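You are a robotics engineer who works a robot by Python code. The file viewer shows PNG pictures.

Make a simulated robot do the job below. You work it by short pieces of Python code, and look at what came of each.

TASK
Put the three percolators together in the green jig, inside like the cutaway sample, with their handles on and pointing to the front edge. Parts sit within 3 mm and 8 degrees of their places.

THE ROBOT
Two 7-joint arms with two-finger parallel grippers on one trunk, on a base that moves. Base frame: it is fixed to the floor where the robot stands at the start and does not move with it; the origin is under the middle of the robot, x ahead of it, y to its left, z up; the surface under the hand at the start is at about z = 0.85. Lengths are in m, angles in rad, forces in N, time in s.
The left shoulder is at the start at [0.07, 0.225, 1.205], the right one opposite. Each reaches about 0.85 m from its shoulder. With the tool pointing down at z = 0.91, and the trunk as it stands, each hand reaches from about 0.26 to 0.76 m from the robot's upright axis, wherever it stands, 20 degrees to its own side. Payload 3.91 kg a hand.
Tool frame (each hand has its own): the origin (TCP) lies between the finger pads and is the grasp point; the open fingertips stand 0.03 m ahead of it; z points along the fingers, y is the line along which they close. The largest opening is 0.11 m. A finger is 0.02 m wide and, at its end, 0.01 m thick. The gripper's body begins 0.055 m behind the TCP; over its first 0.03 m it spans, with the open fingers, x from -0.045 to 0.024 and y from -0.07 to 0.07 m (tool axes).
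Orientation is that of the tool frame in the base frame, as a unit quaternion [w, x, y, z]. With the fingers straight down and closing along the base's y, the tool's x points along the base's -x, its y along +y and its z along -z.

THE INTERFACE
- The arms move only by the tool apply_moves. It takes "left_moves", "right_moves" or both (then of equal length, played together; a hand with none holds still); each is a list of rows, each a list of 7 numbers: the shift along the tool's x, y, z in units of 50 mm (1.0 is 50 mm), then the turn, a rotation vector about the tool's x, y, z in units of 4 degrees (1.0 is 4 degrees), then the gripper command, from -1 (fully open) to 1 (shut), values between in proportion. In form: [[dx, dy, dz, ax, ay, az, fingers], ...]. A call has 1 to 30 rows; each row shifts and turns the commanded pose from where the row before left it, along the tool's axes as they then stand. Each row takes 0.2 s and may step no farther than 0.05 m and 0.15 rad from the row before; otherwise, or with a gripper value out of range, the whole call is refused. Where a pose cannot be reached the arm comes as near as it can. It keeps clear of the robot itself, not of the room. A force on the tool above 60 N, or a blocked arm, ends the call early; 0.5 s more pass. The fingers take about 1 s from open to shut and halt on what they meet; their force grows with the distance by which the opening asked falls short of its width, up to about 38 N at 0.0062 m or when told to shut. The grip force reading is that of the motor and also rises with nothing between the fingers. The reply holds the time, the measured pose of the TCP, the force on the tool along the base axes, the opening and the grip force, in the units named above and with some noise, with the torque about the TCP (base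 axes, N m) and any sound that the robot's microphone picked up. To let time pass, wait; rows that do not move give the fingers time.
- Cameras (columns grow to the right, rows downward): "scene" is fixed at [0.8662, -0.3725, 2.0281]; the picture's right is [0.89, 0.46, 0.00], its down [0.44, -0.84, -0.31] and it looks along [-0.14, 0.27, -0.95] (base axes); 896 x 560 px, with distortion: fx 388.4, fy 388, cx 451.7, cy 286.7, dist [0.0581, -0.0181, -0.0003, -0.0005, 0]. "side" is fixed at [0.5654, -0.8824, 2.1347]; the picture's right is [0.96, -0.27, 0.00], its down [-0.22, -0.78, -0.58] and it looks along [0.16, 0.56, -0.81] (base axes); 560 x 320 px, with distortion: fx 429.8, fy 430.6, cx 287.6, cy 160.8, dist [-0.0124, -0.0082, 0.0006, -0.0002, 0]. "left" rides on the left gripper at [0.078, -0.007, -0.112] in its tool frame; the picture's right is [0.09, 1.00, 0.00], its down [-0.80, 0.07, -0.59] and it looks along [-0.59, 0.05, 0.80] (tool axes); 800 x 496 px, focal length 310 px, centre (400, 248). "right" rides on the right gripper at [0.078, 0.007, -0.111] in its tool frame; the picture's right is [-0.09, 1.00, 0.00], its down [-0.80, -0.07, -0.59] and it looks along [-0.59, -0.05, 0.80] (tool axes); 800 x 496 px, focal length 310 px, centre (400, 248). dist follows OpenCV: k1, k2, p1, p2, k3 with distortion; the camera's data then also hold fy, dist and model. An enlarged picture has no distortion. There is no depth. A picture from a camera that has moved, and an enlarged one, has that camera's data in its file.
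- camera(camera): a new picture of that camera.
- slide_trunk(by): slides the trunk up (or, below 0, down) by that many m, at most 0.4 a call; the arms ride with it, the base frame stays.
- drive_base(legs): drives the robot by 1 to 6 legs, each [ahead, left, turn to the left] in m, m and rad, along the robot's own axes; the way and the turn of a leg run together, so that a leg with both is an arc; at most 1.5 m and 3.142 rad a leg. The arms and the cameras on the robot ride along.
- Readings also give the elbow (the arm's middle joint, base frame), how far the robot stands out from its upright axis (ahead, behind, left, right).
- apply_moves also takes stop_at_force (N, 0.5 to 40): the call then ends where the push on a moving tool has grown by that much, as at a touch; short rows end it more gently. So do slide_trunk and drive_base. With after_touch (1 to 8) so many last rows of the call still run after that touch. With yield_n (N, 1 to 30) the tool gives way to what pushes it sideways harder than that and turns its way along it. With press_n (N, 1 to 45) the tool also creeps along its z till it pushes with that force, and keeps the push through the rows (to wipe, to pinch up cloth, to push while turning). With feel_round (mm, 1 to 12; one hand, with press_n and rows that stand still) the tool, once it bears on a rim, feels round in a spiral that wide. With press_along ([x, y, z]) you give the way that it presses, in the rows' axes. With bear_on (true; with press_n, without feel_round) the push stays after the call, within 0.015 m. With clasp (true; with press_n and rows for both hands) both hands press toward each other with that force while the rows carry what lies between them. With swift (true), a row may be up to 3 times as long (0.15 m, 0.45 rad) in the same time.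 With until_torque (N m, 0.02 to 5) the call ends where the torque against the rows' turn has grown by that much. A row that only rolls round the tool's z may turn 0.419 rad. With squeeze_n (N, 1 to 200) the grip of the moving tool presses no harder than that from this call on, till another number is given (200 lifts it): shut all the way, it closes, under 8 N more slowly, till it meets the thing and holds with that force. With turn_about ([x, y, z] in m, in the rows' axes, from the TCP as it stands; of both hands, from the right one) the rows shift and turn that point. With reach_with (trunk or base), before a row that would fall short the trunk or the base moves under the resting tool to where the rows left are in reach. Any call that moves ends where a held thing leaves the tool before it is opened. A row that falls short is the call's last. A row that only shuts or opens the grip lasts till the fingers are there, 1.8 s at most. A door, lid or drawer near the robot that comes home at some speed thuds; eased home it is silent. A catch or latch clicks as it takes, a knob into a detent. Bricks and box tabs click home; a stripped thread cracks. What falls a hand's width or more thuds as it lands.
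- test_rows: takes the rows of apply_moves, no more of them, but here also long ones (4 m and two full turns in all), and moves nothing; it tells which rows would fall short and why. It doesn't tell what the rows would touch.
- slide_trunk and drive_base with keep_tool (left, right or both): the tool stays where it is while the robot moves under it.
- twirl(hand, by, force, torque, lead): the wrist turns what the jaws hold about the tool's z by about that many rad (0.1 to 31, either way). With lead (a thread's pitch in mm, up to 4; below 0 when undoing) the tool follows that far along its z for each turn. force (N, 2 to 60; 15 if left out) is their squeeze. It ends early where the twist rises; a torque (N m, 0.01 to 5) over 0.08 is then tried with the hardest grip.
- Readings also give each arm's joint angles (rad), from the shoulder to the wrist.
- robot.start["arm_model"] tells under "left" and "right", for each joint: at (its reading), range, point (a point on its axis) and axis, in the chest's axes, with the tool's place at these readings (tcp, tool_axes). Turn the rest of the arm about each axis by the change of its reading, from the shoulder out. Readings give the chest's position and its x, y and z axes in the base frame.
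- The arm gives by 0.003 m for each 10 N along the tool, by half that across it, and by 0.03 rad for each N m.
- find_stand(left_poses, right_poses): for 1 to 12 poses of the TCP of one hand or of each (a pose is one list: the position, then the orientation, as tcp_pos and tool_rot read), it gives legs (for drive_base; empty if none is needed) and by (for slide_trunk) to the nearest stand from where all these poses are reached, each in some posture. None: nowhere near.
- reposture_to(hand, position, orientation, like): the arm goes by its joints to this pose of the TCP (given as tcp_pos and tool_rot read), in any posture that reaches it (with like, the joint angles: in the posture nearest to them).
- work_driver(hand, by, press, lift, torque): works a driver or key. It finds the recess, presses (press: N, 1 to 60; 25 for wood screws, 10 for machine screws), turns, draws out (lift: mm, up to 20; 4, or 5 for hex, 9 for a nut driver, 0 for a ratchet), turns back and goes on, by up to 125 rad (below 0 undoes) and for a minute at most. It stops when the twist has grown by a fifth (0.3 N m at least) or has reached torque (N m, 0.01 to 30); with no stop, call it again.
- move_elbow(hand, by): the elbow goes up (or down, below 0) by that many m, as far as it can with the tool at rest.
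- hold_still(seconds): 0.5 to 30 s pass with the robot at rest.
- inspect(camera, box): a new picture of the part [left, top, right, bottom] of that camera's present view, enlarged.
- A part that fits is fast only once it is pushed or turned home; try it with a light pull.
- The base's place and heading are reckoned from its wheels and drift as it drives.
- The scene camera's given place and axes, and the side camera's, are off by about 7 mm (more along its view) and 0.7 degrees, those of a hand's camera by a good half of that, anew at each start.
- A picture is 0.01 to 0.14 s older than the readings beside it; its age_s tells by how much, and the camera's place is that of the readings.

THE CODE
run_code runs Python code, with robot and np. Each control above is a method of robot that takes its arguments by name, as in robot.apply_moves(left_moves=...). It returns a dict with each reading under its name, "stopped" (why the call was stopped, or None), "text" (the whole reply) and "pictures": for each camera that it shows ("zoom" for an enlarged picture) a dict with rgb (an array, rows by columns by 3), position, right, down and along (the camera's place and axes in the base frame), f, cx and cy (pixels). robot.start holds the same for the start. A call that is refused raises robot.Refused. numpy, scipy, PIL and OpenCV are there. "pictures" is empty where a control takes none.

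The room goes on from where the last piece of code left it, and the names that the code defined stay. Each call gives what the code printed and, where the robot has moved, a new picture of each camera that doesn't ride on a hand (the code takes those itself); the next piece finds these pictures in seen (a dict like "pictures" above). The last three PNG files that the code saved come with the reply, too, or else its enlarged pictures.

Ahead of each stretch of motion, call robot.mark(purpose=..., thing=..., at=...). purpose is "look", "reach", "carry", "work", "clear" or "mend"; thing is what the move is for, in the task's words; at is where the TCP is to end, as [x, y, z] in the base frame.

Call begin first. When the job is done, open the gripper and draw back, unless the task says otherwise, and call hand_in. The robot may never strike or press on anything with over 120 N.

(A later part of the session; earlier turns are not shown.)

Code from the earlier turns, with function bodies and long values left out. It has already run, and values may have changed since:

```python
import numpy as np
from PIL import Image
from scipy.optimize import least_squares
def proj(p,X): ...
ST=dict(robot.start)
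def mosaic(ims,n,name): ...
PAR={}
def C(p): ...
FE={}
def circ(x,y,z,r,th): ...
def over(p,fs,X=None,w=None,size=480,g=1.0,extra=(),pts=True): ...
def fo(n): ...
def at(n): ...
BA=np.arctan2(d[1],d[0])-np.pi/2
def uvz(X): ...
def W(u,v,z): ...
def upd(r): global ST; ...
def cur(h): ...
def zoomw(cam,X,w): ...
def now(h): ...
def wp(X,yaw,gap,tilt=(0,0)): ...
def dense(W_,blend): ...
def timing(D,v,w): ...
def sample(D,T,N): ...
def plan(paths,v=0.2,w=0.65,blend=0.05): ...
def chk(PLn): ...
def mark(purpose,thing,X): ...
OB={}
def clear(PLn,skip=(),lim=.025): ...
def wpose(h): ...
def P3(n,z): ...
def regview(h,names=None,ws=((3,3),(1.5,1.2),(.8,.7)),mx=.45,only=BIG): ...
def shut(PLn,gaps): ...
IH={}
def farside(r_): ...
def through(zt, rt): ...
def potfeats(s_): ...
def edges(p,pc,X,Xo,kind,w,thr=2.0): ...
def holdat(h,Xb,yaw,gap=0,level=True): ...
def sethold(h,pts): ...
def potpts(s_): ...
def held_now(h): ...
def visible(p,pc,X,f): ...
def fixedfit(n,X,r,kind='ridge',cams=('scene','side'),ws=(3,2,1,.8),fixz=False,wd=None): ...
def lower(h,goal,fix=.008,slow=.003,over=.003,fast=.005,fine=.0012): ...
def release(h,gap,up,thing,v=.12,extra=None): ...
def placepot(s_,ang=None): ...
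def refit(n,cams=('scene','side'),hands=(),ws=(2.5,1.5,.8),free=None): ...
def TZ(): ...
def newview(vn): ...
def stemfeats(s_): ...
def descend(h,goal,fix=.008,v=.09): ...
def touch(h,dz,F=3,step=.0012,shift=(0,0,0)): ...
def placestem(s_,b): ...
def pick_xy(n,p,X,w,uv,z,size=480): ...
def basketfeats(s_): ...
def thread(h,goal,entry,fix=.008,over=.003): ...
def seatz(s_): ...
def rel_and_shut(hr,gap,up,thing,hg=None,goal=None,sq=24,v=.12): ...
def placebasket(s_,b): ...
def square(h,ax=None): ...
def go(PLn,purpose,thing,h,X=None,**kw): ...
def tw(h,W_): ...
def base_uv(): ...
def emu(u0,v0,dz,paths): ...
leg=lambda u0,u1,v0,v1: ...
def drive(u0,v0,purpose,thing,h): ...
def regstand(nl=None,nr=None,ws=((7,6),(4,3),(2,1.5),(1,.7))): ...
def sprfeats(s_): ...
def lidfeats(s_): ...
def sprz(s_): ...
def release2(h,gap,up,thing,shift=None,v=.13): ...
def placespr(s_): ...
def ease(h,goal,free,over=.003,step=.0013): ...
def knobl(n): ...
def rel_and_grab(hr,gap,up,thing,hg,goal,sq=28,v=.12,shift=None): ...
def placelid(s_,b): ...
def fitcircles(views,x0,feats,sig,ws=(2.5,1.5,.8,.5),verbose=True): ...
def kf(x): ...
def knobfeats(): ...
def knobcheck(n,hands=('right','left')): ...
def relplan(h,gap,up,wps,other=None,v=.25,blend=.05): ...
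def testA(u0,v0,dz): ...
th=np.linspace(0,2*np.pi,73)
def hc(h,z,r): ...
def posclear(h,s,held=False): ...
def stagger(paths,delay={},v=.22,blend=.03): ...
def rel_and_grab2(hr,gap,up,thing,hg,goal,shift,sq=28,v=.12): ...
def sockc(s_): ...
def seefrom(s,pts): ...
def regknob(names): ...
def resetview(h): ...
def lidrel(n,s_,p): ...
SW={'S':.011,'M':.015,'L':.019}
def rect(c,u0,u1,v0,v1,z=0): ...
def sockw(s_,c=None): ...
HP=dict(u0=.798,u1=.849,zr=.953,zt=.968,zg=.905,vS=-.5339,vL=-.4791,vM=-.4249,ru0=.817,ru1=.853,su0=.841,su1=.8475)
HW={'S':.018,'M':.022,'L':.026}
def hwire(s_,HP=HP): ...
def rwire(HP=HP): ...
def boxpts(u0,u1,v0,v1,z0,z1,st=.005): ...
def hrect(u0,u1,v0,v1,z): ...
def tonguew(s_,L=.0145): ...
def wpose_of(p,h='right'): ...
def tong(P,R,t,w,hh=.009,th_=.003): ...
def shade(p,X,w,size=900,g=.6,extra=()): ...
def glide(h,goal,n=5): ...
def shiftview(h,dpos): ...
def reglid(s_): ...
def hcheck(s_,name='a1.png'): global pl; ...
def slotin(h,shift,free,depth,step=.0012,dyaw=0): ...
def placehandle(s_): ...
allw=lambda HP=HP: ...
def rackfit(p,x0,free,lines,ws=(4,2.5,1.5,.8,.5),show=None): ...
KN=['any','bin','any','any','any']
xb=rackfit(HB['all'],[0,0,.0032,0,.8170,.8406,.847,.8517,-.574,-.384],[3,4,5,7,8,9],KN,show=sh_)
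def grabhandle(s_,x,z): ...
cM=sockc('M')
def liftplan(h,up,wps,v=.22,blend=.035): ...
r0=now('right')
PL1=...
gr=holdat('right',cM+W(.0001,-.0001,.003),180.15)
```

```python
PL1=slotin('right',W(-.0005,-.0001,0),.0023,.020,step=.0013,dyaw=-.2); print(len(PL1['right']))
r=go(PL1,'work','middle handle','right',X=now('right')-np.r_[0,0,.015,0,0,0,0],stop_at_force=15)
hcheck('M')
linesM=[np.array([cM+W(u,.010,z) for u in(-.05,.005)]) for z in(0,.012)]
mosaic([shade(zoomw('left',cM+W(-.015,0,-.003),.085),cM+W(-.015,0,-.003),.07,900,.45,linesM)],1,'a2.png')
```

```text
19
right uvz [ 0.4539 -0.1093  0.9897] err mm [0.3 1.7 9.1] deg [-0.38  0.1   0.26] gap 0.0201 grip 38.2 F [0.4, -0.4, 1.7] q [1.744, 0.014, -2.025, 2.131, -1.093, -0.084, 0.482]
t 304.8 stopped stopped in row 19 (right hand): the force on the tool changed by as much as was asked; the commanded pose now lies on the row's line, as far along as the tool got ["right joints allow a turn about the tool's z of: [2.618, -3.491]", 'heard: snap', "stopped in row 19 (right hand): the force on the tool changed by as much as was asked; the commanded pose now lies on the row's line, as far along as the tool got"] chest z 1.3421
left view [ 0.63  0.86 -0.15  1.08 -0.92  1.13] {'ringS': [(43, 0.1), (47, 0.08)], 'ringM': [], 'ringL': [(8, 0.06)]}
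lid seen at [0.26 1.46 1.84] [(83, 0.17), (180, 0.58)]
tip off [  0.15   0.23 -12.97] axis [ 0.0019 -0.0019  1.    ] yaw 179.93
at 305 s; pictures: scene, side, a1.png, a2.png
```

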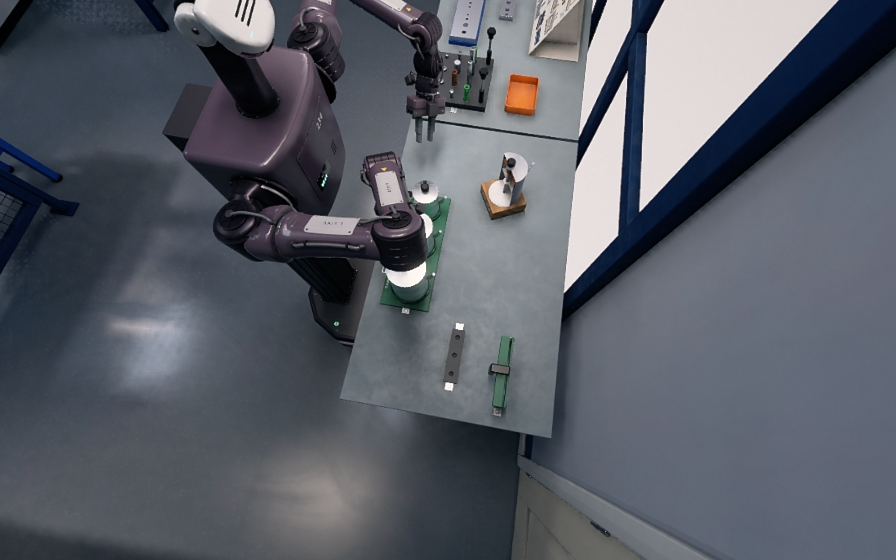

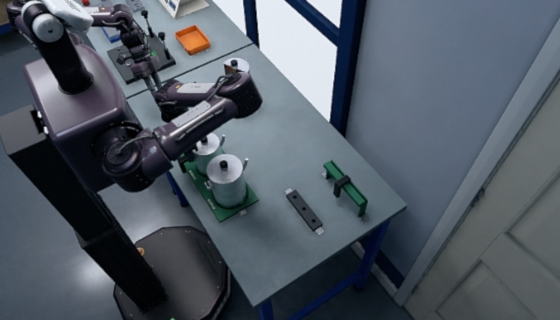

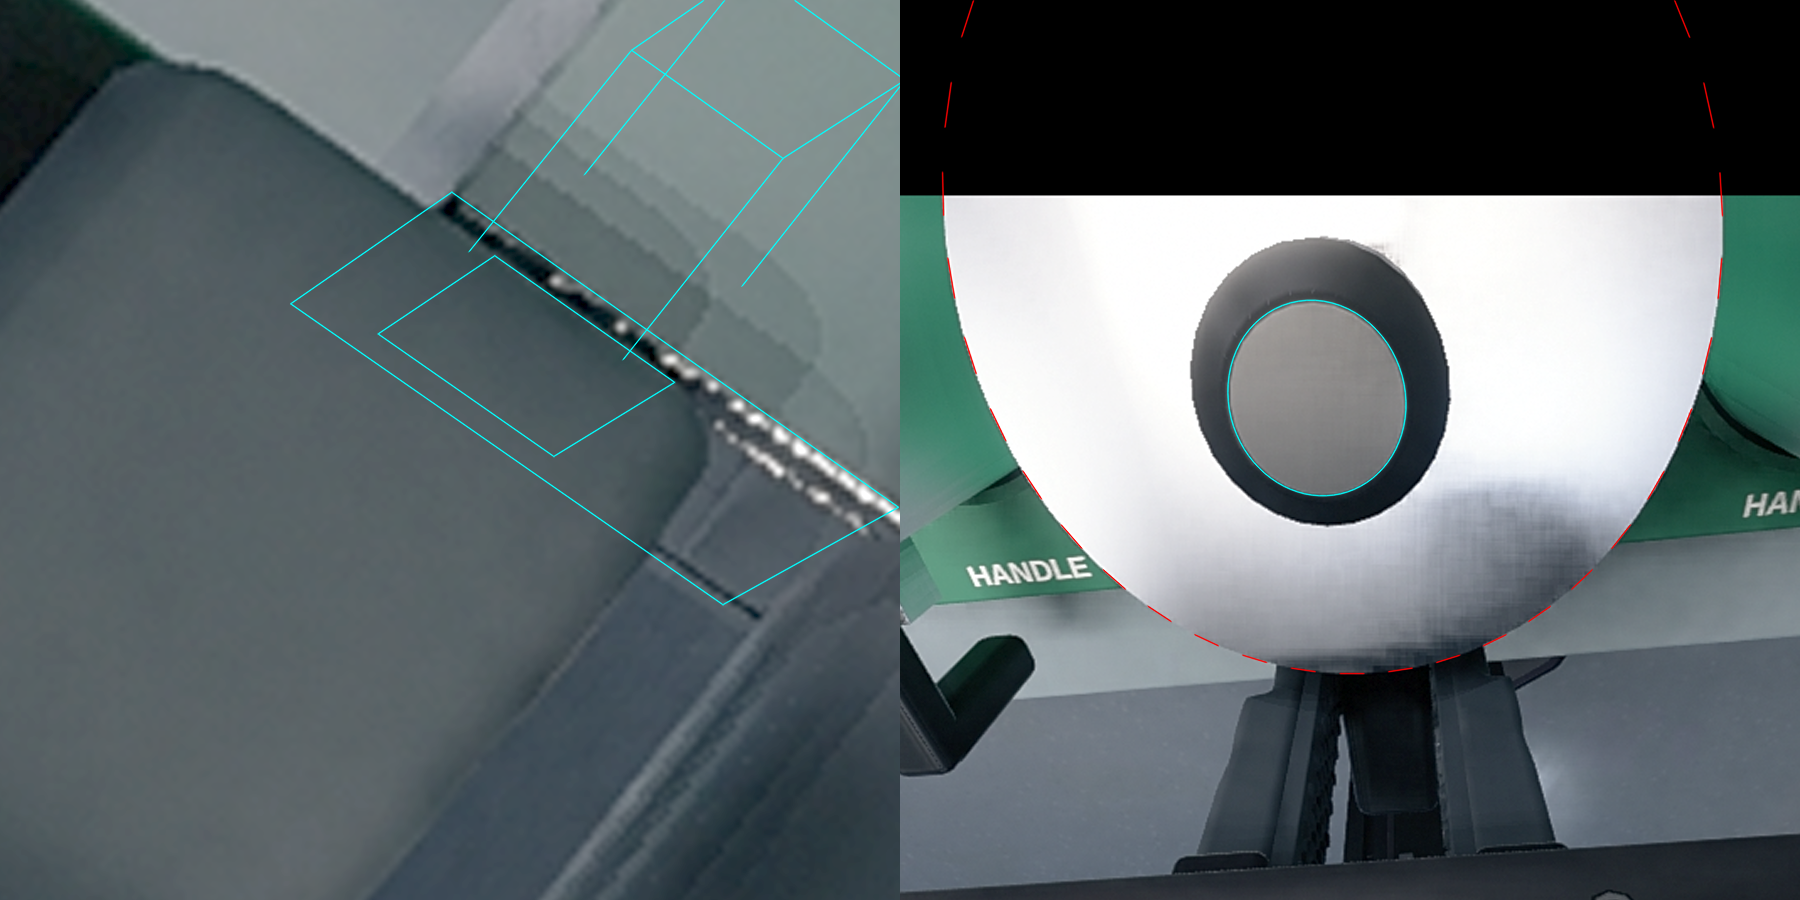

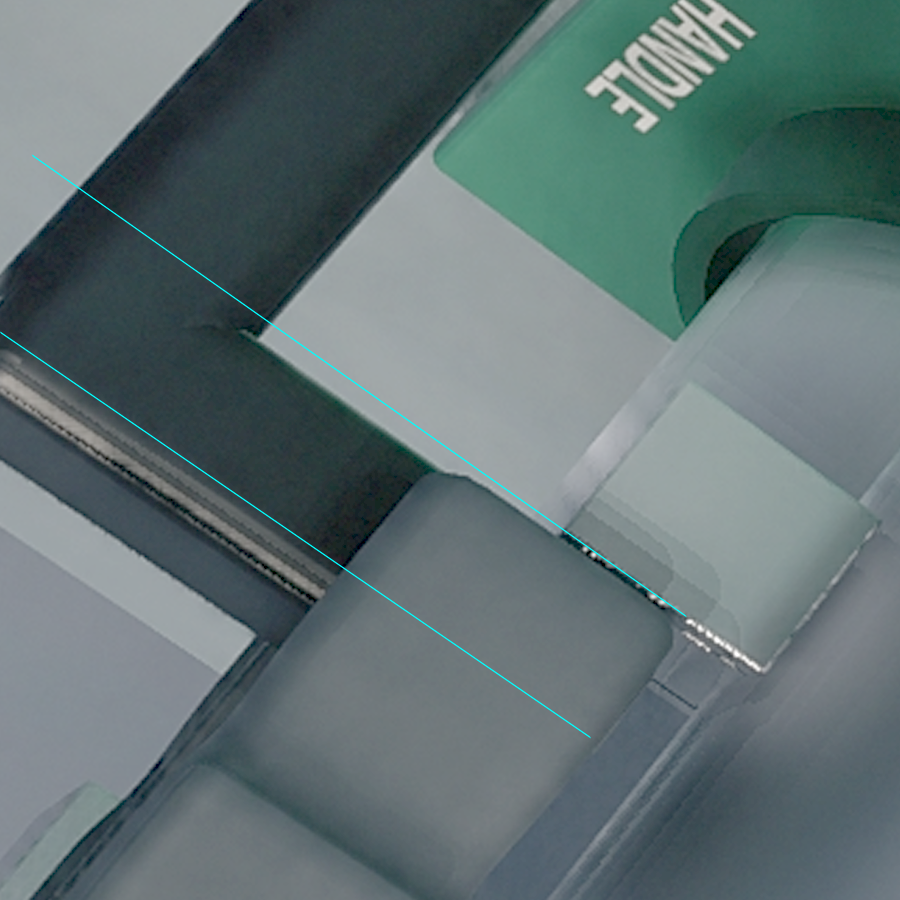

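```python
r=release2('right',.038,.07,'middle handle'); placehandle('M')
regview('left',['ringS','ringM','ringL']); pz=reglid('M'); cL=sockc('L')
mosaic([shade(zoomw('left',cM+W(-.012,0,-.008),.14),cM+W(-.012,0,-.008),.11,600,.5,linesM),shade(zoomw('left',cL,.05),cL,.036,600,.6,sockw('L')),shade(zoomw('right',cL,.08),cL,.05,600,.7,sockw('L'))],3,'a1.png')
gr=wp(W(.838,HP['vL'],1.022),180,.044)
PL1=plan({'right':[wp(W(.47,-.14,1.105),180,.04),wp(W(.64,-.2,1.10),180,.044),wp(W(.825,-.455,1.06),180,.044),gr]},v=.24,blend=.05); clear(PL1,lim=.04); chk(PL1)
(uc,vc),_=base_uv(); c=uvz(cL)
for dz in(0,.03,.05,.07):
    print(dz,emu(uc,vc,dz,{'right':[(.64,-.2,1.1,180),(.838,-.479,1.05,180),(.62,-.38,1.08,180),(.45,-.34,1.06,180),(c[0]-.012,c[1],1.045,180),(c[0]-.0055,c[1],1.025,180),(c[0]-.0055,c[1],1.002,180),(c[0]-.0055,c[1],1.075,180)]}))
    print(dz,'over',emu(uc,vc,dz,{'right':[(.64,-.2,1.1,180),(.838,-.479,1.05,180),(.65,-.2,1.135,180),(.445,-.19,1.125,180),(c[0]-.012,c[1],1.05,180),(c[0]-.0055,c[1],1.025,180),(c[0]-.0055,c[1],1.002,180)]}))
```

```text
right uvz [ 0.4524 -0.1097  1.0569] err mm [-1.3  1.1 -1. ] deg [ 0.05 -0.13 -0.02] gap 0.0382 grip 0.0 F [0.3, 0.1, 0.3] q [1.869, 0.082, -1.845, 2.225, -1.194, 0.087, 0.543]
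t 307.0 stopped None ["right joints allow a turn about the tool's z of: [2.443, -3.665]"] chest z 1.3423
left view [ 0.5   0.78 -0.16  1.07 -0.76  1.17] {'ringS': [(43, 0.07), (47, 0.09)], 'ringM': [], 'ringL': [(10, 0.07)]}
lid seen at [-1.27  0.91 -0.28] [(111, 0.11), (180, 0.38)]
right near: {'hand-PM': '38mm@0', 'hand-DM': '34mm@0', 'hand-KM': '40mm@1', 'hand-hL': '25mm@15', 'hand-rack': '38mm@15'}
hand-hand 0.245
{'right': 15} every row is in reach
0 right hand would fall short: row 4, 5, 6, 8 (row 4: joint 4 at its end (1 is at the shoulder); short by 0.039 m and 0.0 rad)
0 over right hand would fall short: row 5, 6 (row 5: joint 4, 5 at its end (1 is at the shoulder); short by 0.086 m and 0.0 rad)
0.03 right hand would fall short: row 4, 5, 8 (row 4: joint 4, 5 at its end (1 is at the shoulder); short by 0.021 m and 0.0 rad)
0.03 over right hand would fall short: row 5 (row 5: joint 4, 5 at its end (1 is at the shoulder); short by 0.038 m and 0.0 rad)
0.05 right hand would fall short: row 4 (row 4: joint 4, 5 at its end (1 is at the shoulder); short by 0.008 m and 0.0 rad)
0.05 over every row is in reach
0.07 every row is in reach
0.07 over every row is in reach
at 307 s; pictures: scene, side, a1.png
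```

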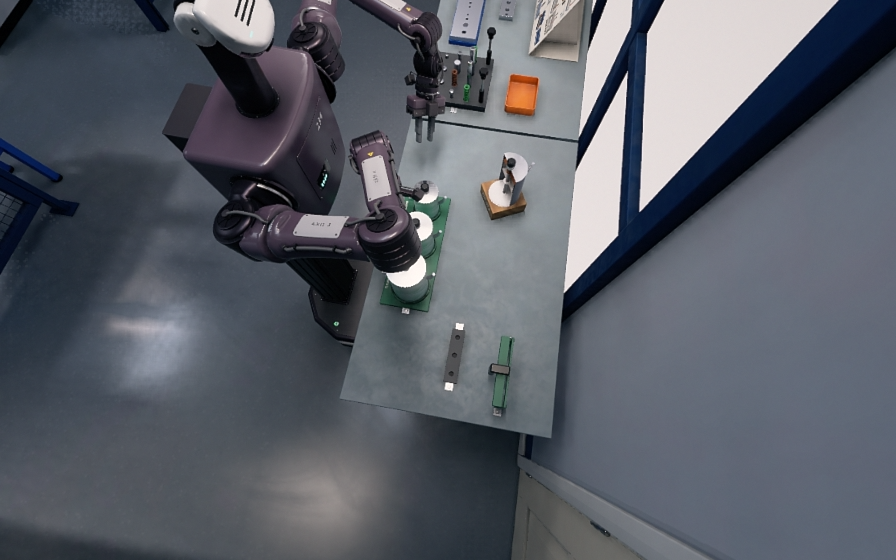

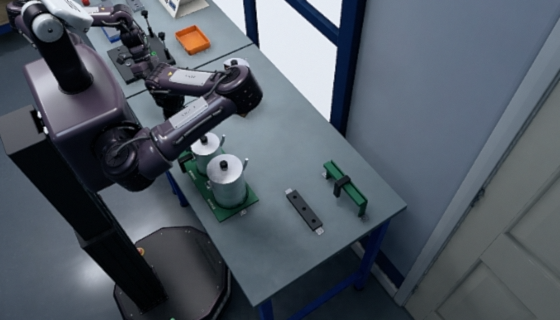

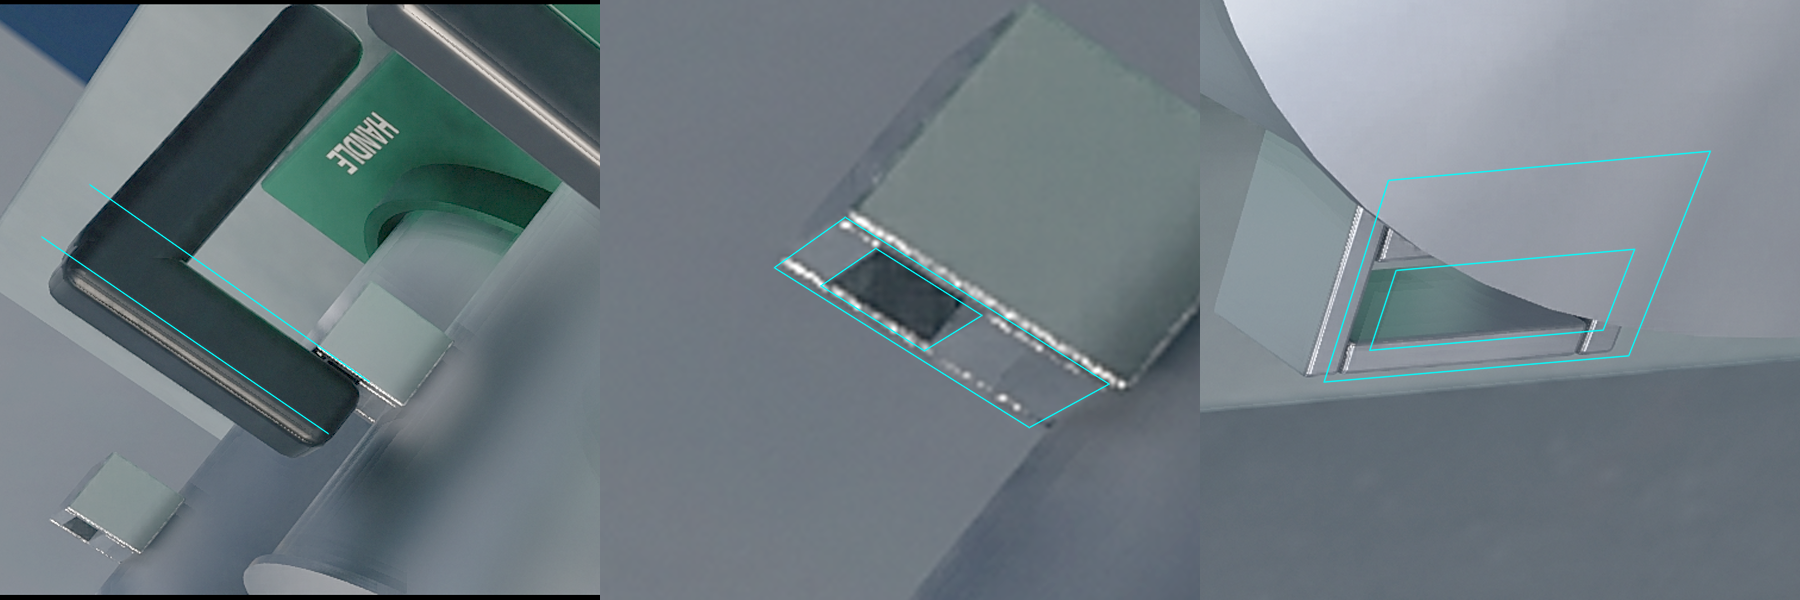

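```python
vn=cur('right')[1]
PZ={'M':zoomw('right',P3('DM',.992)+W(-.008,0,0),.19),'rS':zoomw('right',P3('ringS',.8726)+W(-.01,-.035,0),.14),'rL':zoomw('right',P3('ringL',.8726)+W(-.01,.05,0),.16),'L':zoomw('right',P3('DL',1.011)+W(-.025,.025,0),.13),'sL':zoomw('right',cL,.06),'S':zoomw('right',P3('DS',.971)+W(-.015,-.01,0),.13)}
a=robot.camera(camera='right')['pictures']['right']; Image.fromarray(a['rgb']).save('a2.png')
mosaic([over(PZ['rS'],fo('ringS')[:2],P3('ringS',.8726)+W(-.01,-.035,0),.12,600,.6),over(PZ['rL'],fo('ringL')[:2],P3('ringL',.8726)+W(-.01,.05,0),.13,600,.6),over(PZ['L'],fo('DL')[:1],P3('DL',1.011)+W(-.025,.025,0),.11,600,.7,extra=[circ(*P3('DL',PAR['DL.boss.z']+.0178),.00845,th)])],3,'a1.png')
```

```text
at 307 s; pictures: a2.png, a1.png
```

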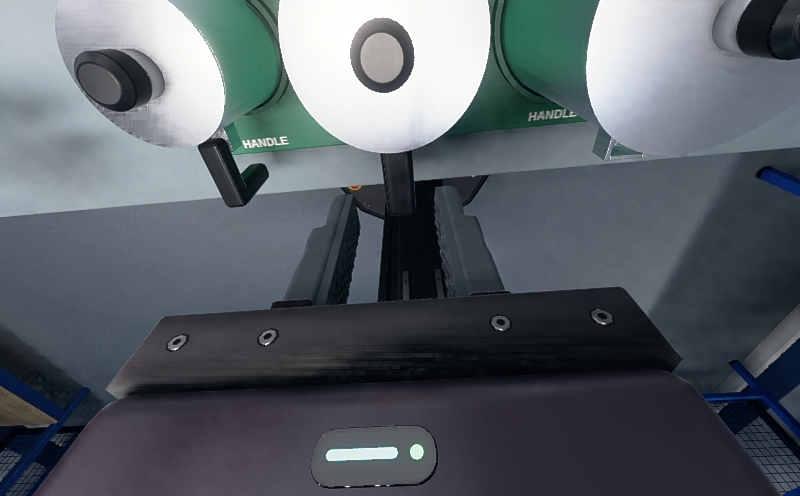

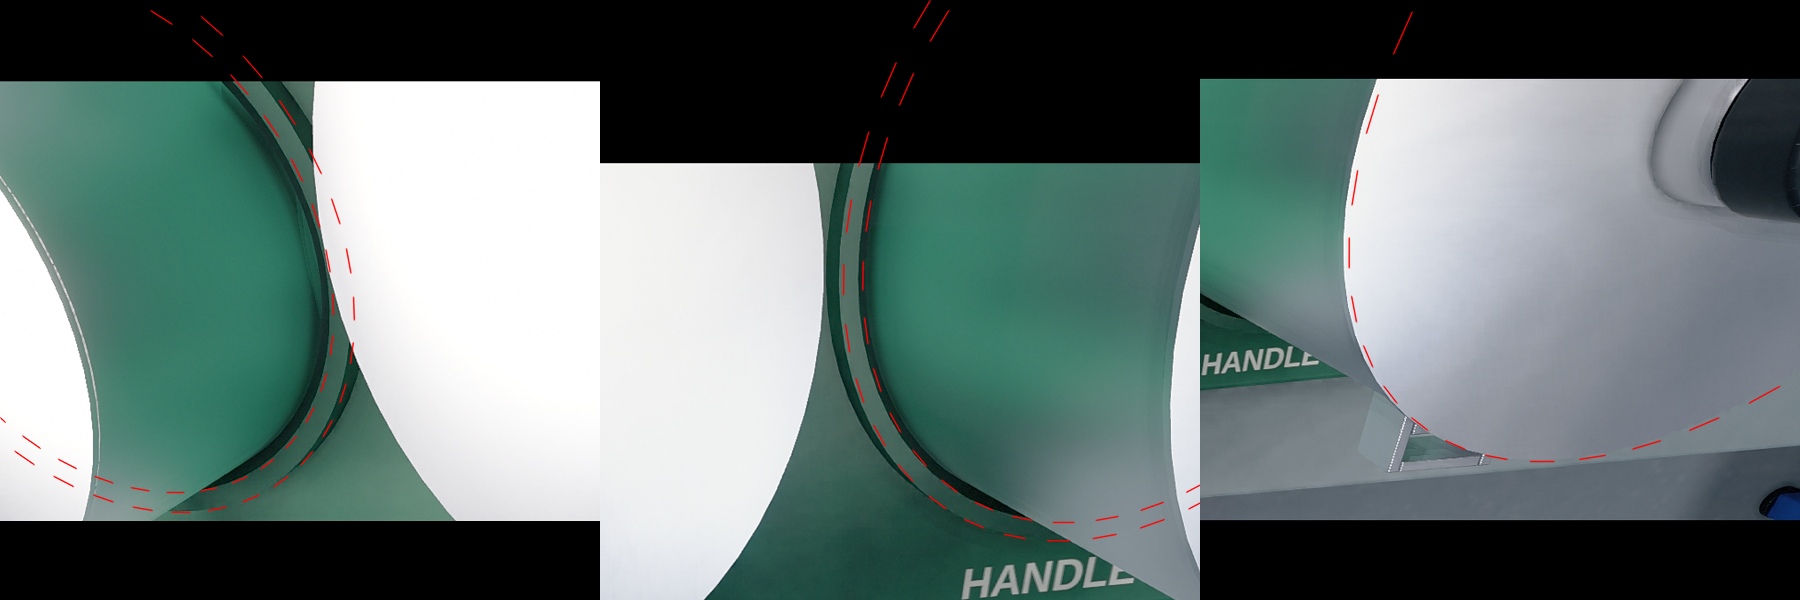

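```python
def curvefit(h,curves,nx,sigx,ws=(2,1.2,.7,.5)):
    """curves: list of (pic, fn(x)->(X,Xo), kind, weight); view correction free too"""
    vn=cur(h)[1]; ks=[f'vw.{vn}.{k}' for k in range(6)]; y0=np.r_[[PAR[k] for k in ks],np.zeros(nx)]; y=y0.copy(); sig=np.r_[[.002]*3,[.005]*3,sigx]
    def setv(y):
        for k,t in zip(ks,y): PAR[k]=t
    for w_ in ws:
        setv(y); E=[]
        for p,fn,k,wt in curves:
            pc=C(p); X,Xo=fn(y[6:]); dd=(X.mean(0)-pc['position'])@pc['along']; e,n_,ok=edges(p,pc,X,Xo,k,max(1.5,w_/1000/dd*p['f']),1.2); E.append((ok,e,n_))
        def f(y,raw=False):
            setv(y); rr=[((proj(C(p),fn(y[6:])[0])-e)*n_).sum(1)[ok] for (p,fn,k,wt),(ok,e,n_) in zip(curves,E)]
            if raw: return rr
            s=max(.8,2*w_); return np.r_[np.concatenate([c[3]*np.sign(q)*s*np.sqrt(np.log1p((q/s)**2))*np.sqrt(min(1,16/max(len(q),1))) for q,c in zip(rr,curves)]),(y-y0)/sig]
        s_=least_squares(f,y,x_scale=1e-3); y=s_.x
    print('view',(y[:6]*1e3).round(2),'x',(y[6:]*1e3).round(2),'sd',(np.sqrt(np.diag(np.linalg.inv(s_.jac.T@s_.jac)))[6:]*1e3).round(2)); print([(len(q),round(float(np.median(np.abs(q))),2)) if len(q) else 0 for q in f(y,True)]); setv(y); return y[6:]
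def arc(c,r_,a0,a1,n=50):
    T=np.radians(np.linspace(a0,a1,n))+BA; return circ(c[0],c[1],c[2],r_,T),circ(c[0],c[1],c[2],r_*1.05,T)
def seg(a,b,o,n=14): X=np.linspace(a,b,n); return X,X+np.array(o)
dk=PAR['lidb.z']-PAR['lid.z']+.0178
lid=lambda s_,x,i:P3('D'+s_,PAR[f'D{s_}.disc.z'])+W(x[i],x[i+1],0)
print({k:FE[k][4] for k in fo('ringS')})
cv_=[(PZ['M'],lambda x:arc(lid('M',x,0),PAR['lidM.disc.r'],70,290,120),'any',1),(PZ['M'],lambda x:arc(lid('M',x,0)+[0,0,dk],.00845,0,355),'bin',.3),
 (PZ['rS'],lambda x:arc(P3('ringS',PAR['ring.z']),PAR['ringS.in.r'],-150,-105),FE['ringS.in'][4],1),(PZ['rS'],lambda x:arc(P3('ringS',PAR['ring.z']),PAR['ringS.in.r'],-80,-55),FE['ringS.in'][4],1),(PZ['rS'],lambda x:arc(P3('ringS',PAR['ring.z']),PAR['ringS.out.r'],-150,-120),FE['ringS.out'][4],1),
 (PZ['rL'],lambda x:arc(P3('ringL',PAR['ring.z']),PAR['ringL.in.r'],75,155),FE['ringL.in'][4],1),(PZ['rL'],lambda x:arc(P3('ringL',PAR['ring.z']),PAR['ringL.out.r'],75,130),FE['ringL.out'][4],1),
 (PZ['L'],lambda x:arc(lid('L',x,2),PAR['lidL.disc.r'],75,200,90),'bin',1),
 (PZ['S'],lambda x:arc(lid('S',x,6),PAR['lidS.disc.r'],100,290,90),'bin',1)]
xx=curvefit('right',cv_,8,[.002]*8)
mosaic([shade(PZ['sL'],cL,.04,900,.7,sockw('L')+[circ(*lid('L',xx,2),PAR['lidL.disc.r'],np.linspace(0,6.283,300))]),shade(PZ['S'],sockc('S'),.06,900,.7,sockw('S')+[circ(*lid('S',xx,6),PAR['lidS.disc.r'],np.linspace(0,6.283,300))])],2,'a1.png')
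```

```text
{'ringS.out': 'bin', 'ringS.in': 'bout', 'ringS.floor': 'bin'}
view [ 2.36 -1.07 -1.44 -2.2  -2.64  0.38] x [-0.23 -1.17  0.09 -0.27  0.   -0.   -1.38  0.97] sd [0.29 0.32 0.37 0.26 2.   2.   0.25 0.19]
[(118, 0.23), (50, 0.5), (50, 0.11), (47, 0.08), (50, 0.14), (48, 0.12), (47, 0.13), (71, 0.13), (65, 0.22)]
at 307 s; pictures: a1.png
```

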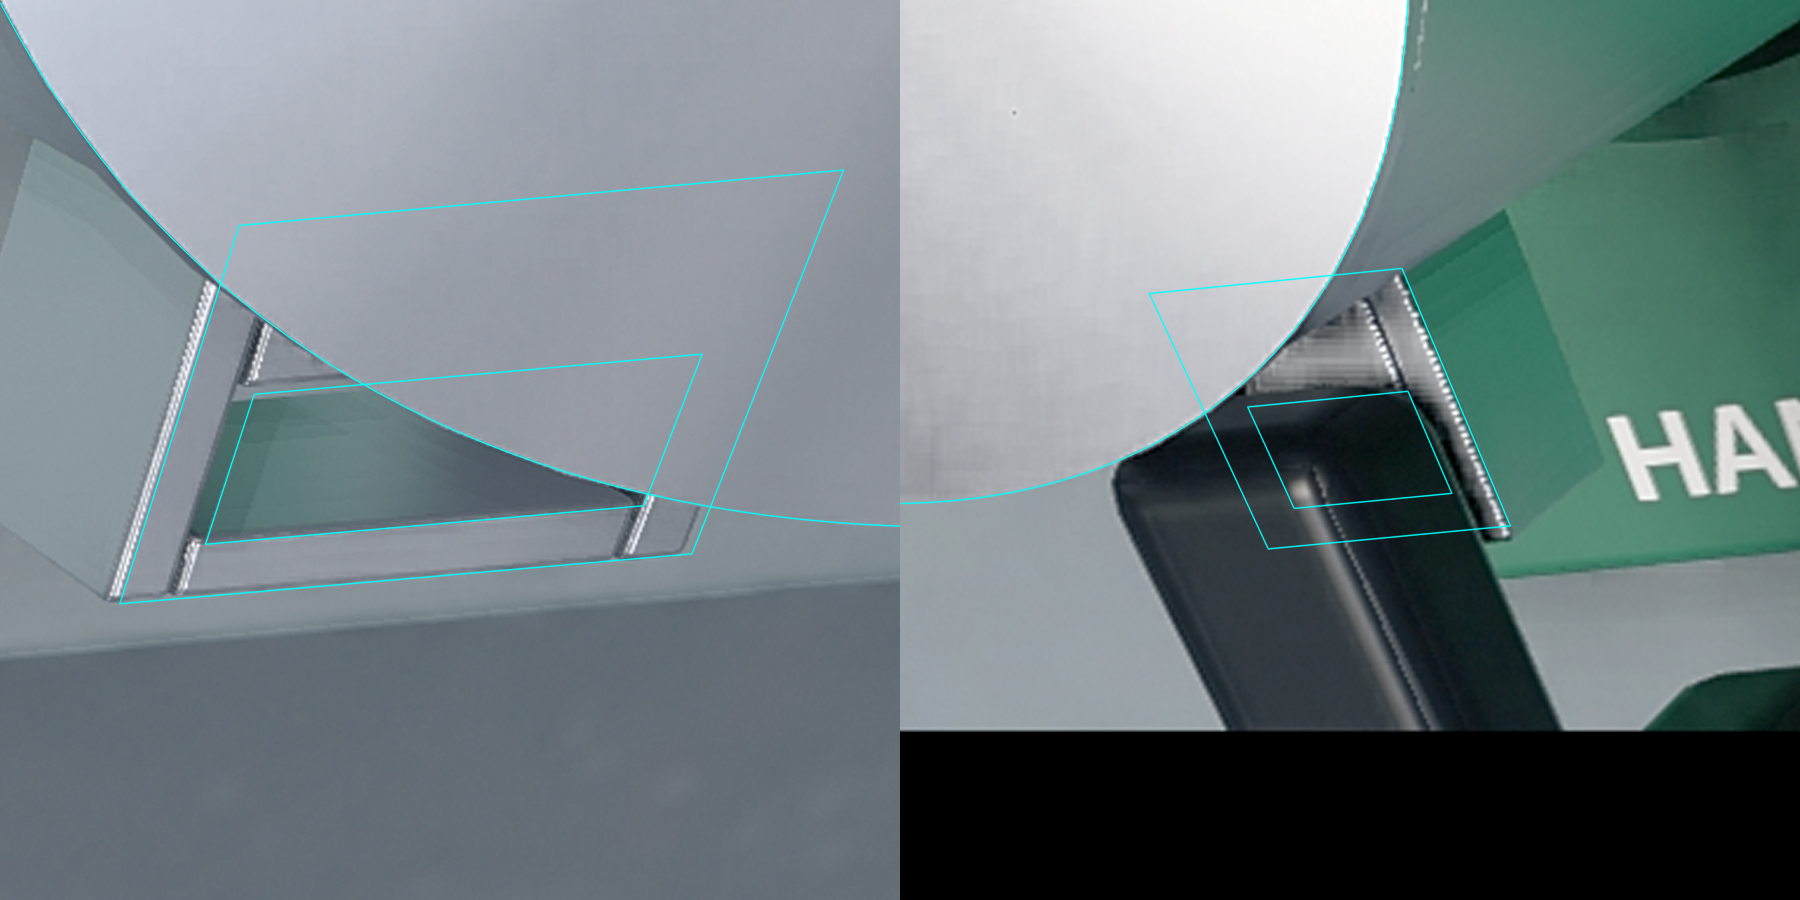

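```python
d=P3('DL',0)+W(.00025,-.0001,0)-P3('PL',0); PL_old=at('PL').copy(); PAR['PL.x']+=d[0]; PAR['PL.y']+=d[1]; cL=sockc('L'); print(uvz(cL))
PL1=plan({'right':[wp(W(.47,-.14,1.105),180,.04),wp(W(.64,-.2,1.10),180,.044),wp(W(.825,-.455,1.06),180,.044),gr]},v=.24,blend=.05)
r=go(PL1,'reach','large handle','right')
sh_=[]; HA3=zoomw('right',W(.835,-.48,.95),.26); xn=rackfit(HA3,np.r_[0,0,.003,0,xb[4:]],[0,1,2,3],KN,show=sh_)
mosaic(sh_,1,'a1.png')
HP2=dict(HP); HP2.update(zr=.953+xn[2],zt=.953+xn[2]+.014,u0=.8435+xn[0]-.047,u1=.8435+xn[0]+.005)
mosaic([shade(zoomw('right',W(.825,HP['vL'],.96),.11),W(.828,HP['vL'],.96),.075,900,.55,hwire('L',HP2))],1,'a2.png')
```

```text
[ 0.4518 -0.2542  0.9765]
right uvz [ 0.8395 -0.4749  1.0245] err mm [1.5 4.2 2.5] deg [ 0.14  0.01 -0.25] gap 0.044 grip 0.1 F [0.6, -0.8, 0.4] q [1.682, 0.419, -2.279, 0.707, -1.176, 0.559, -1.211]
t 311.1 stopped None ["right joints allow a turn about the tool's z of: [4.538, -1.92]"] chest z 1.343
[1.18 0.82 1.47 2.43] [ 0.8167  0.8401  0.847   0.851  -0.5739 -0.3855] [(22, 0.1), (33, 0.16), (33, 0.13), (16, 0.14), (16, 0.06)]
at 311 s; pictures: scene, side, a1.png, a2.png
```

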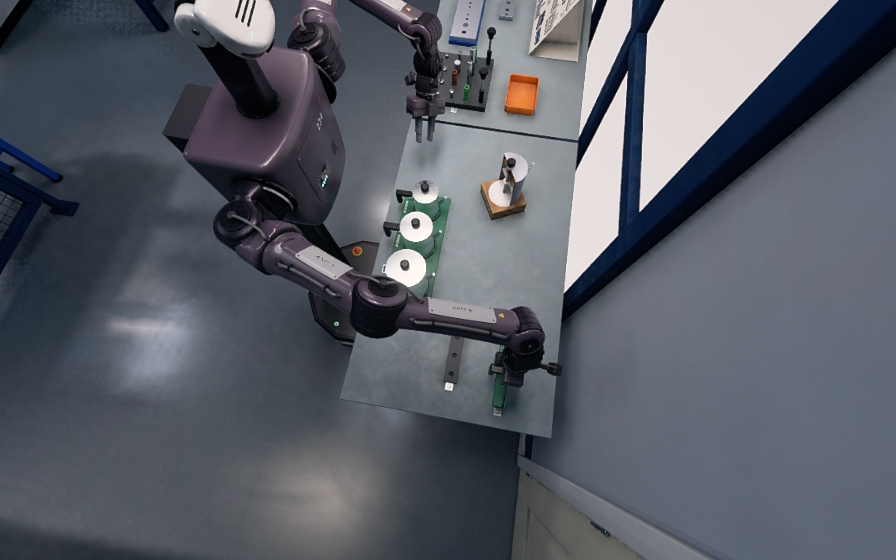

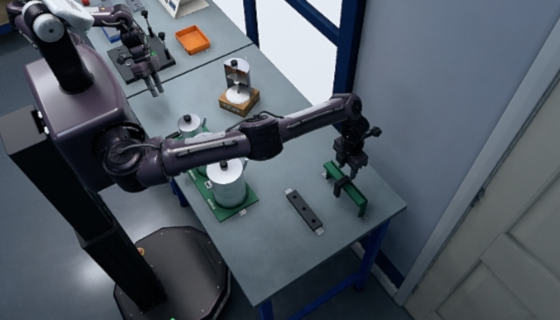

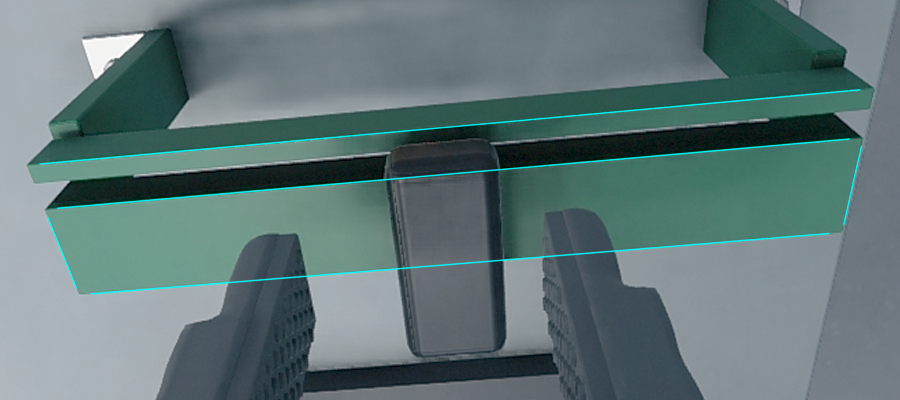

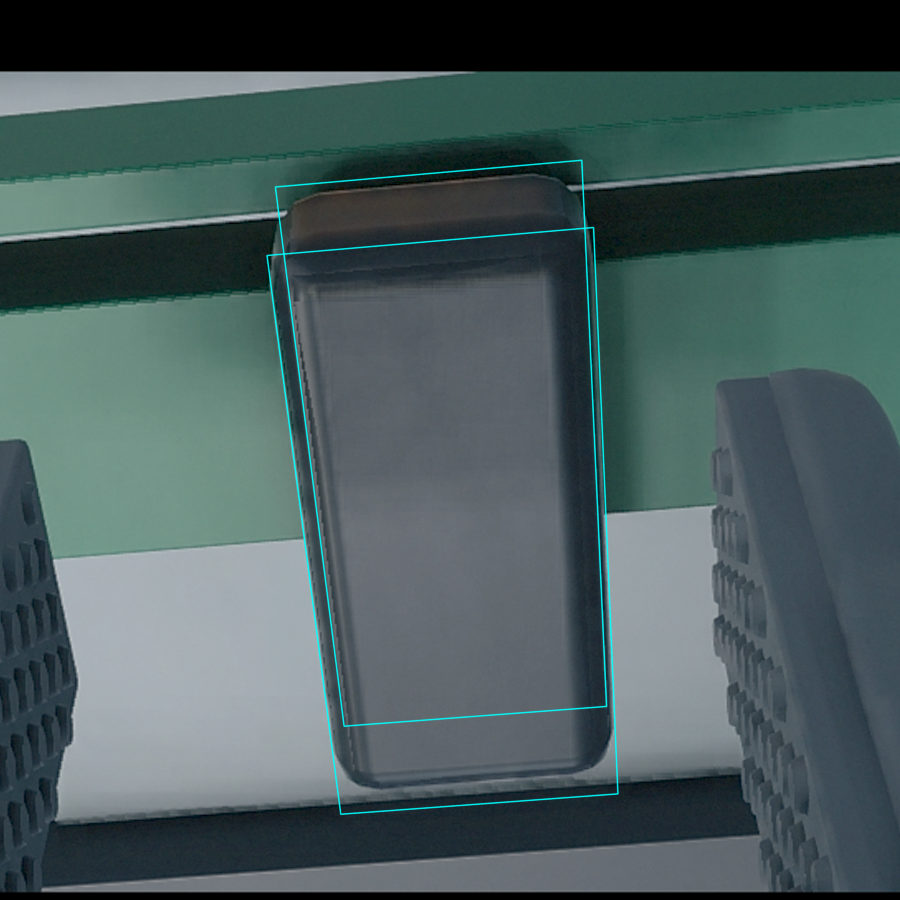

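```python
gr=wp(W(.8378,-.4791,.9863),180,.044)
PL1=shut(descend('right',gr,fix=.014,v=.09),{'right':0})
r=go(PL1,'reach','large handle','right',squeeze_n=36)
sh_=[]; HB3=zoomw('right',W(.835,-.48,.95),.26); xg=rackfit(HB3,np.r_[0,0,.003,0,xb[4:]],[0,1,2,3],KN,show=sh_)
P,R=wpose('right'); t=R.T@(W(.8435+xg[0],uvz(P)[1],.953+xg[2])-P); print('slot top in tool',(t*1e3).round(1))
mosaic(sh_,1,'a1.png'); print(ST['trunk travel'] if 'trunk travel' in ST else [(k,v) for k,v in ST.items() if 'trunk' in k])
```

```text
right uvz [ 0.8355 -0.4803  0.9865] err mm [-2.3 -1.2  0.2] deg [ 0.01 -0.27  0.02] gap 0.0238 grip 37.7 F [-0.7, -1.2, 0.5] q [1.564, 0.394, -2.22, 0.592, -1.161, 0.522, -1.264]
t 314.0 stopped None ["right joints allow a turn about the tool's z of: [4.712, -1.92]"] chest z 1.3464
[-0.49  0.96  2.11  0.54] [ 0.8167  0.8401  0.847   0.851  -0.5739 -0.3855] [(18, 0.14), (23, 0.14), (32, 0.2), (16, 0.06), (16, 0.04)]
slot top in tool [ 7.5 -0.1 31.4]
[('trunk travel left (down, up)', [-0.838, 0.102])]
at 314 s; pictures: scene, side, a1.png
```

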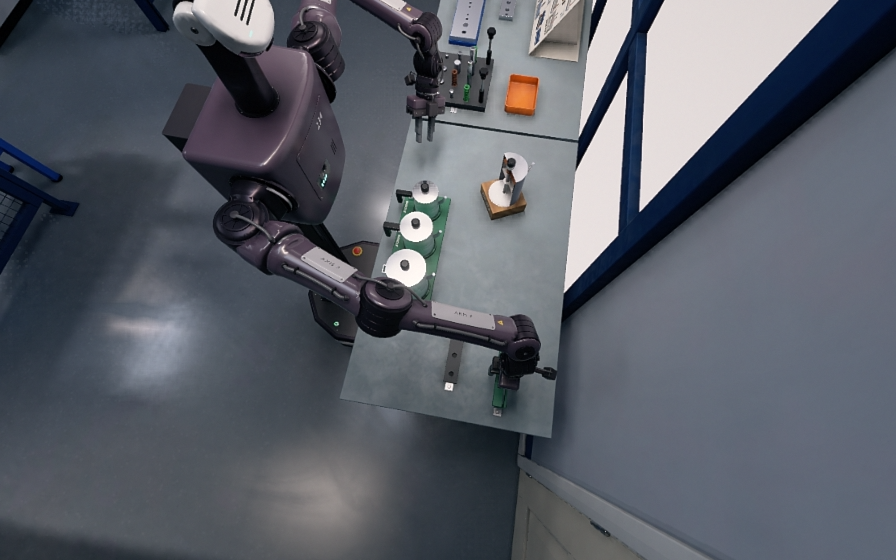

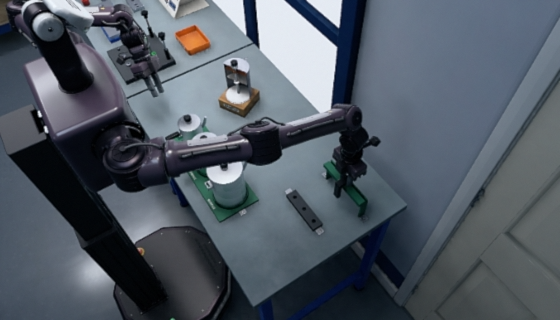

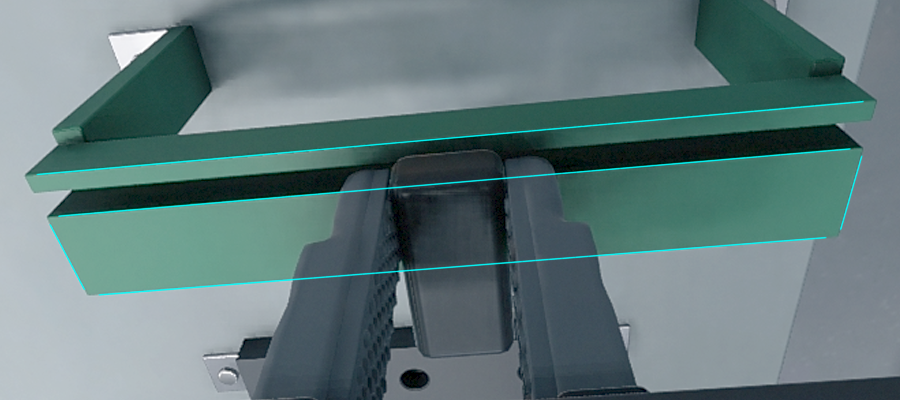

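```python
grabhandle('L',.0061,.0444)
(uc,vc),_=base_uv(); c=uvz(cL)
print(emu(uc,vc,.075,{'right':[(.836,-.48,1.06,180),(.6,-.39,1.055,180),(.445,-.36,1.045,180),(.431,-.29,1.04,180),(c[0]-.016,c[1],1.033,180),(c[0]-.006,c[1],1.024,180),(c[0]-.006,c[1],1.0,180),(c[0]-.006,c[1],1.075,180)]}))
```

```text
every row is in reach
at 314 s; pictures: scene, side
```

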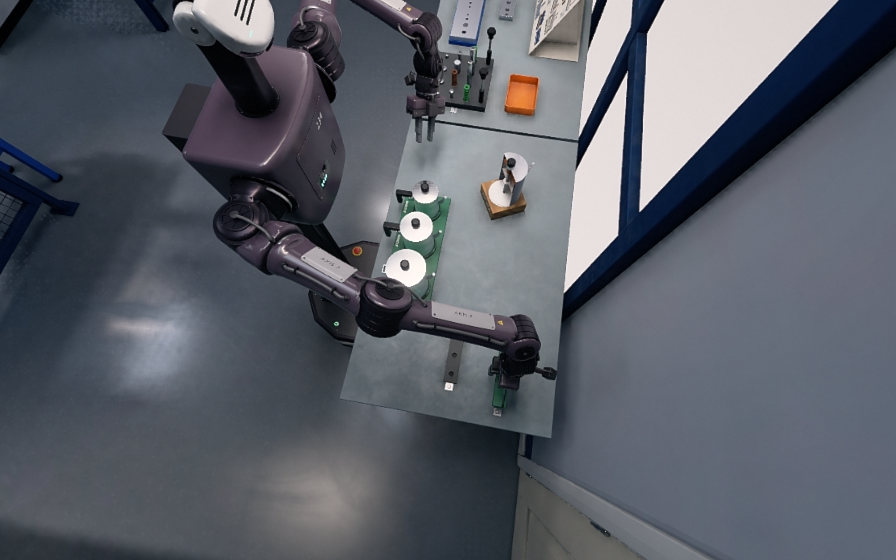

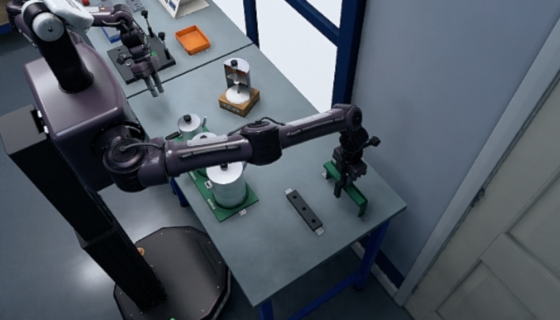

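```python
mark('carry','large handle',now('right')+np.r_[0,0,.075,0,0,0,0])
r=upd(robot.slide_trunk(by=.075)); print(r['stopped'],r['right_finger_gap'],r['right_ft_force'],uvz(now('right')[:3]),r['chest position'])
P,R=wpose('right'); t=IH['right']['o']; HC3=zoomw('right',P+R@t,.06)
mosaic([shade(HC3,P+R@t,.035,800,.5,tong(P,R,t,.0093))],1,'a1.png')
gr=holdat('right',cL+W(-.011,0,.013),180,level=False); print(uvz(gr[:3]))
PL1=plan({'right':[wp(W(.6,-.40,1.058),180,0),wp(W(.44,-.375,1.048),180,0),wp(W(.428,-.29,1.04),180,0),gr]},v=.2,blend=.04); clear(PL1,lim=.03); chk(PL1)
print([tuple(float(t) for t in uvz(s[:3]).round(3)) for s in PL1['right']])
```

```text
None 0.0238 [0.0, -0.5, -0.3] [ 0.8382 -0.4798  1.0614] [0.2379, -0.0593, 1.4146]
[ 0.4347 -0.2543  1.0339]
right near: {'held-rack': '18mm@0', 'hand-DL': '17mm@16', 'held-PL': '14mm@16', 'held-DL': '16mm@16', 'hand-PL': '19mm@16'}
hand-hand 0.368
{'right': 16} every row is in reach
[(0.829, -0.477, 1.061), (0.801, -0.467, 1.061), (0.764, -0.455, 1.06), (0.727, -0.443, 1.06), (0.691, -0.43, 1.059), (0.654, -0.418, 1.059), (0.617, -0.406, 1.058), (0.579, -0.397, 1.057), (0.54, -0.391, 1.054), (0.502, -0.385, 1.052), (0.464, -0.377, 1.049), (0.438, -0.35, 1.046), (0.431, -0.312, 1.042), (0.43, -0.28, 1.038), (0.434, -0.261, 1.035), (0.435, -0.254, 1.034)]
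at 316 s; pictures: scene, side, a1.png
```

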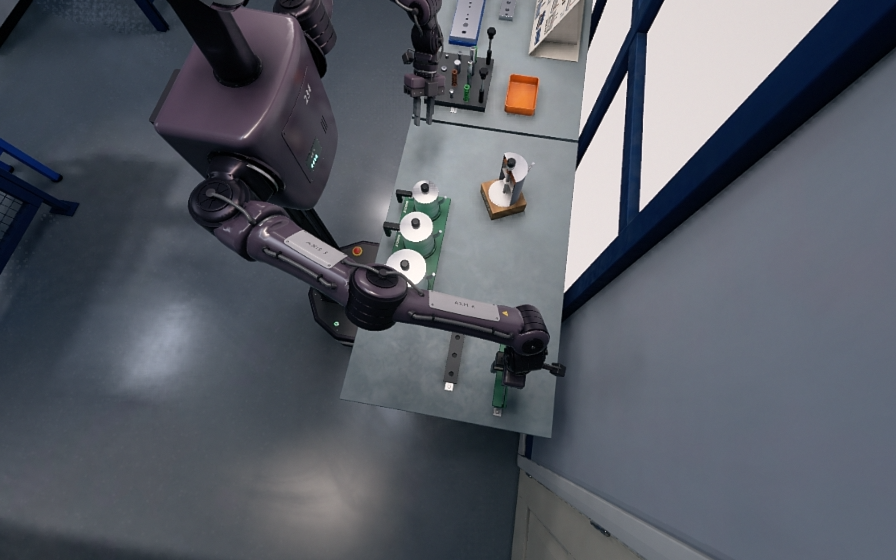

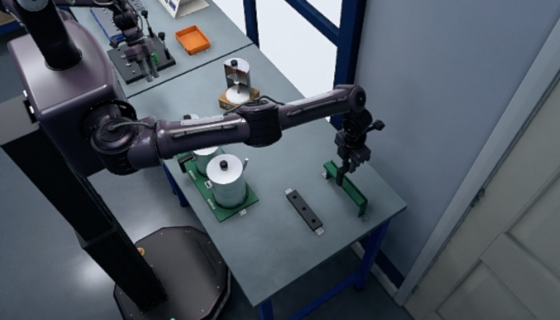

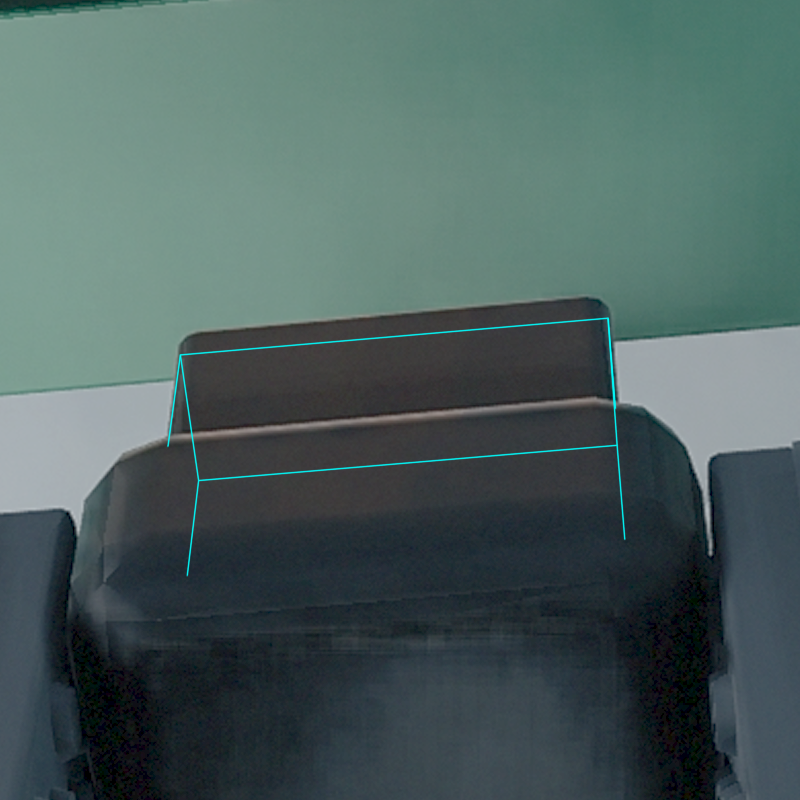

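```python
r=go(PL1,'carry','large handle','right')
hcheck('L')
P,R=wpose('right'); t=IH['right']['o']
mosaic([shade(zoomw('right',cL+W(-.006,0,0),.06),cL+W(-.006,0,0),.04,900,.6,sockw('L')+tong(P,R,t,.0093)),shade(zoomw('left',cL+W(-.005,0,.008),.07),cL+W(-.005,0,.008),.05,900,.6,sockw('L')+tong(P,R,t,.0093))],2,'a2.png')
```

```text
right uvz [ 0.4317 -0.2532  1.0366] err mm [-2.9  1.1  2.7] deg [-0.12 -0.05  0.16] gap 0.0238 grip 38.4 F [0.7, 0.6, -0.1] q [1.487, 0.634, -2.056, 2.4, -1.239, -0.433, 0.133]
t 319.9 stopped None ["right joints allow a turn about the tool's z of: [2.793, -3.316]"] chest z 1.4165
left view [ 0.54  0.93  0.48  1.07 -0.81  2.25] {'ringS': [(43, 0.11), (50, 0.09)], 'ringM': [(9, 0.08)], 'ringL': [(16, 0.13), (16, 0.07)]}
lid seen at [-0.86  2.55  0.66] [(84, 0.14), (45, 0.23)]
tip off [-13.21  -1.42  14.99] axis [0.0029 0.     1.    ] yaw 179.88
at 320 s; pictures: scene, side, a1.png, a2.png
```

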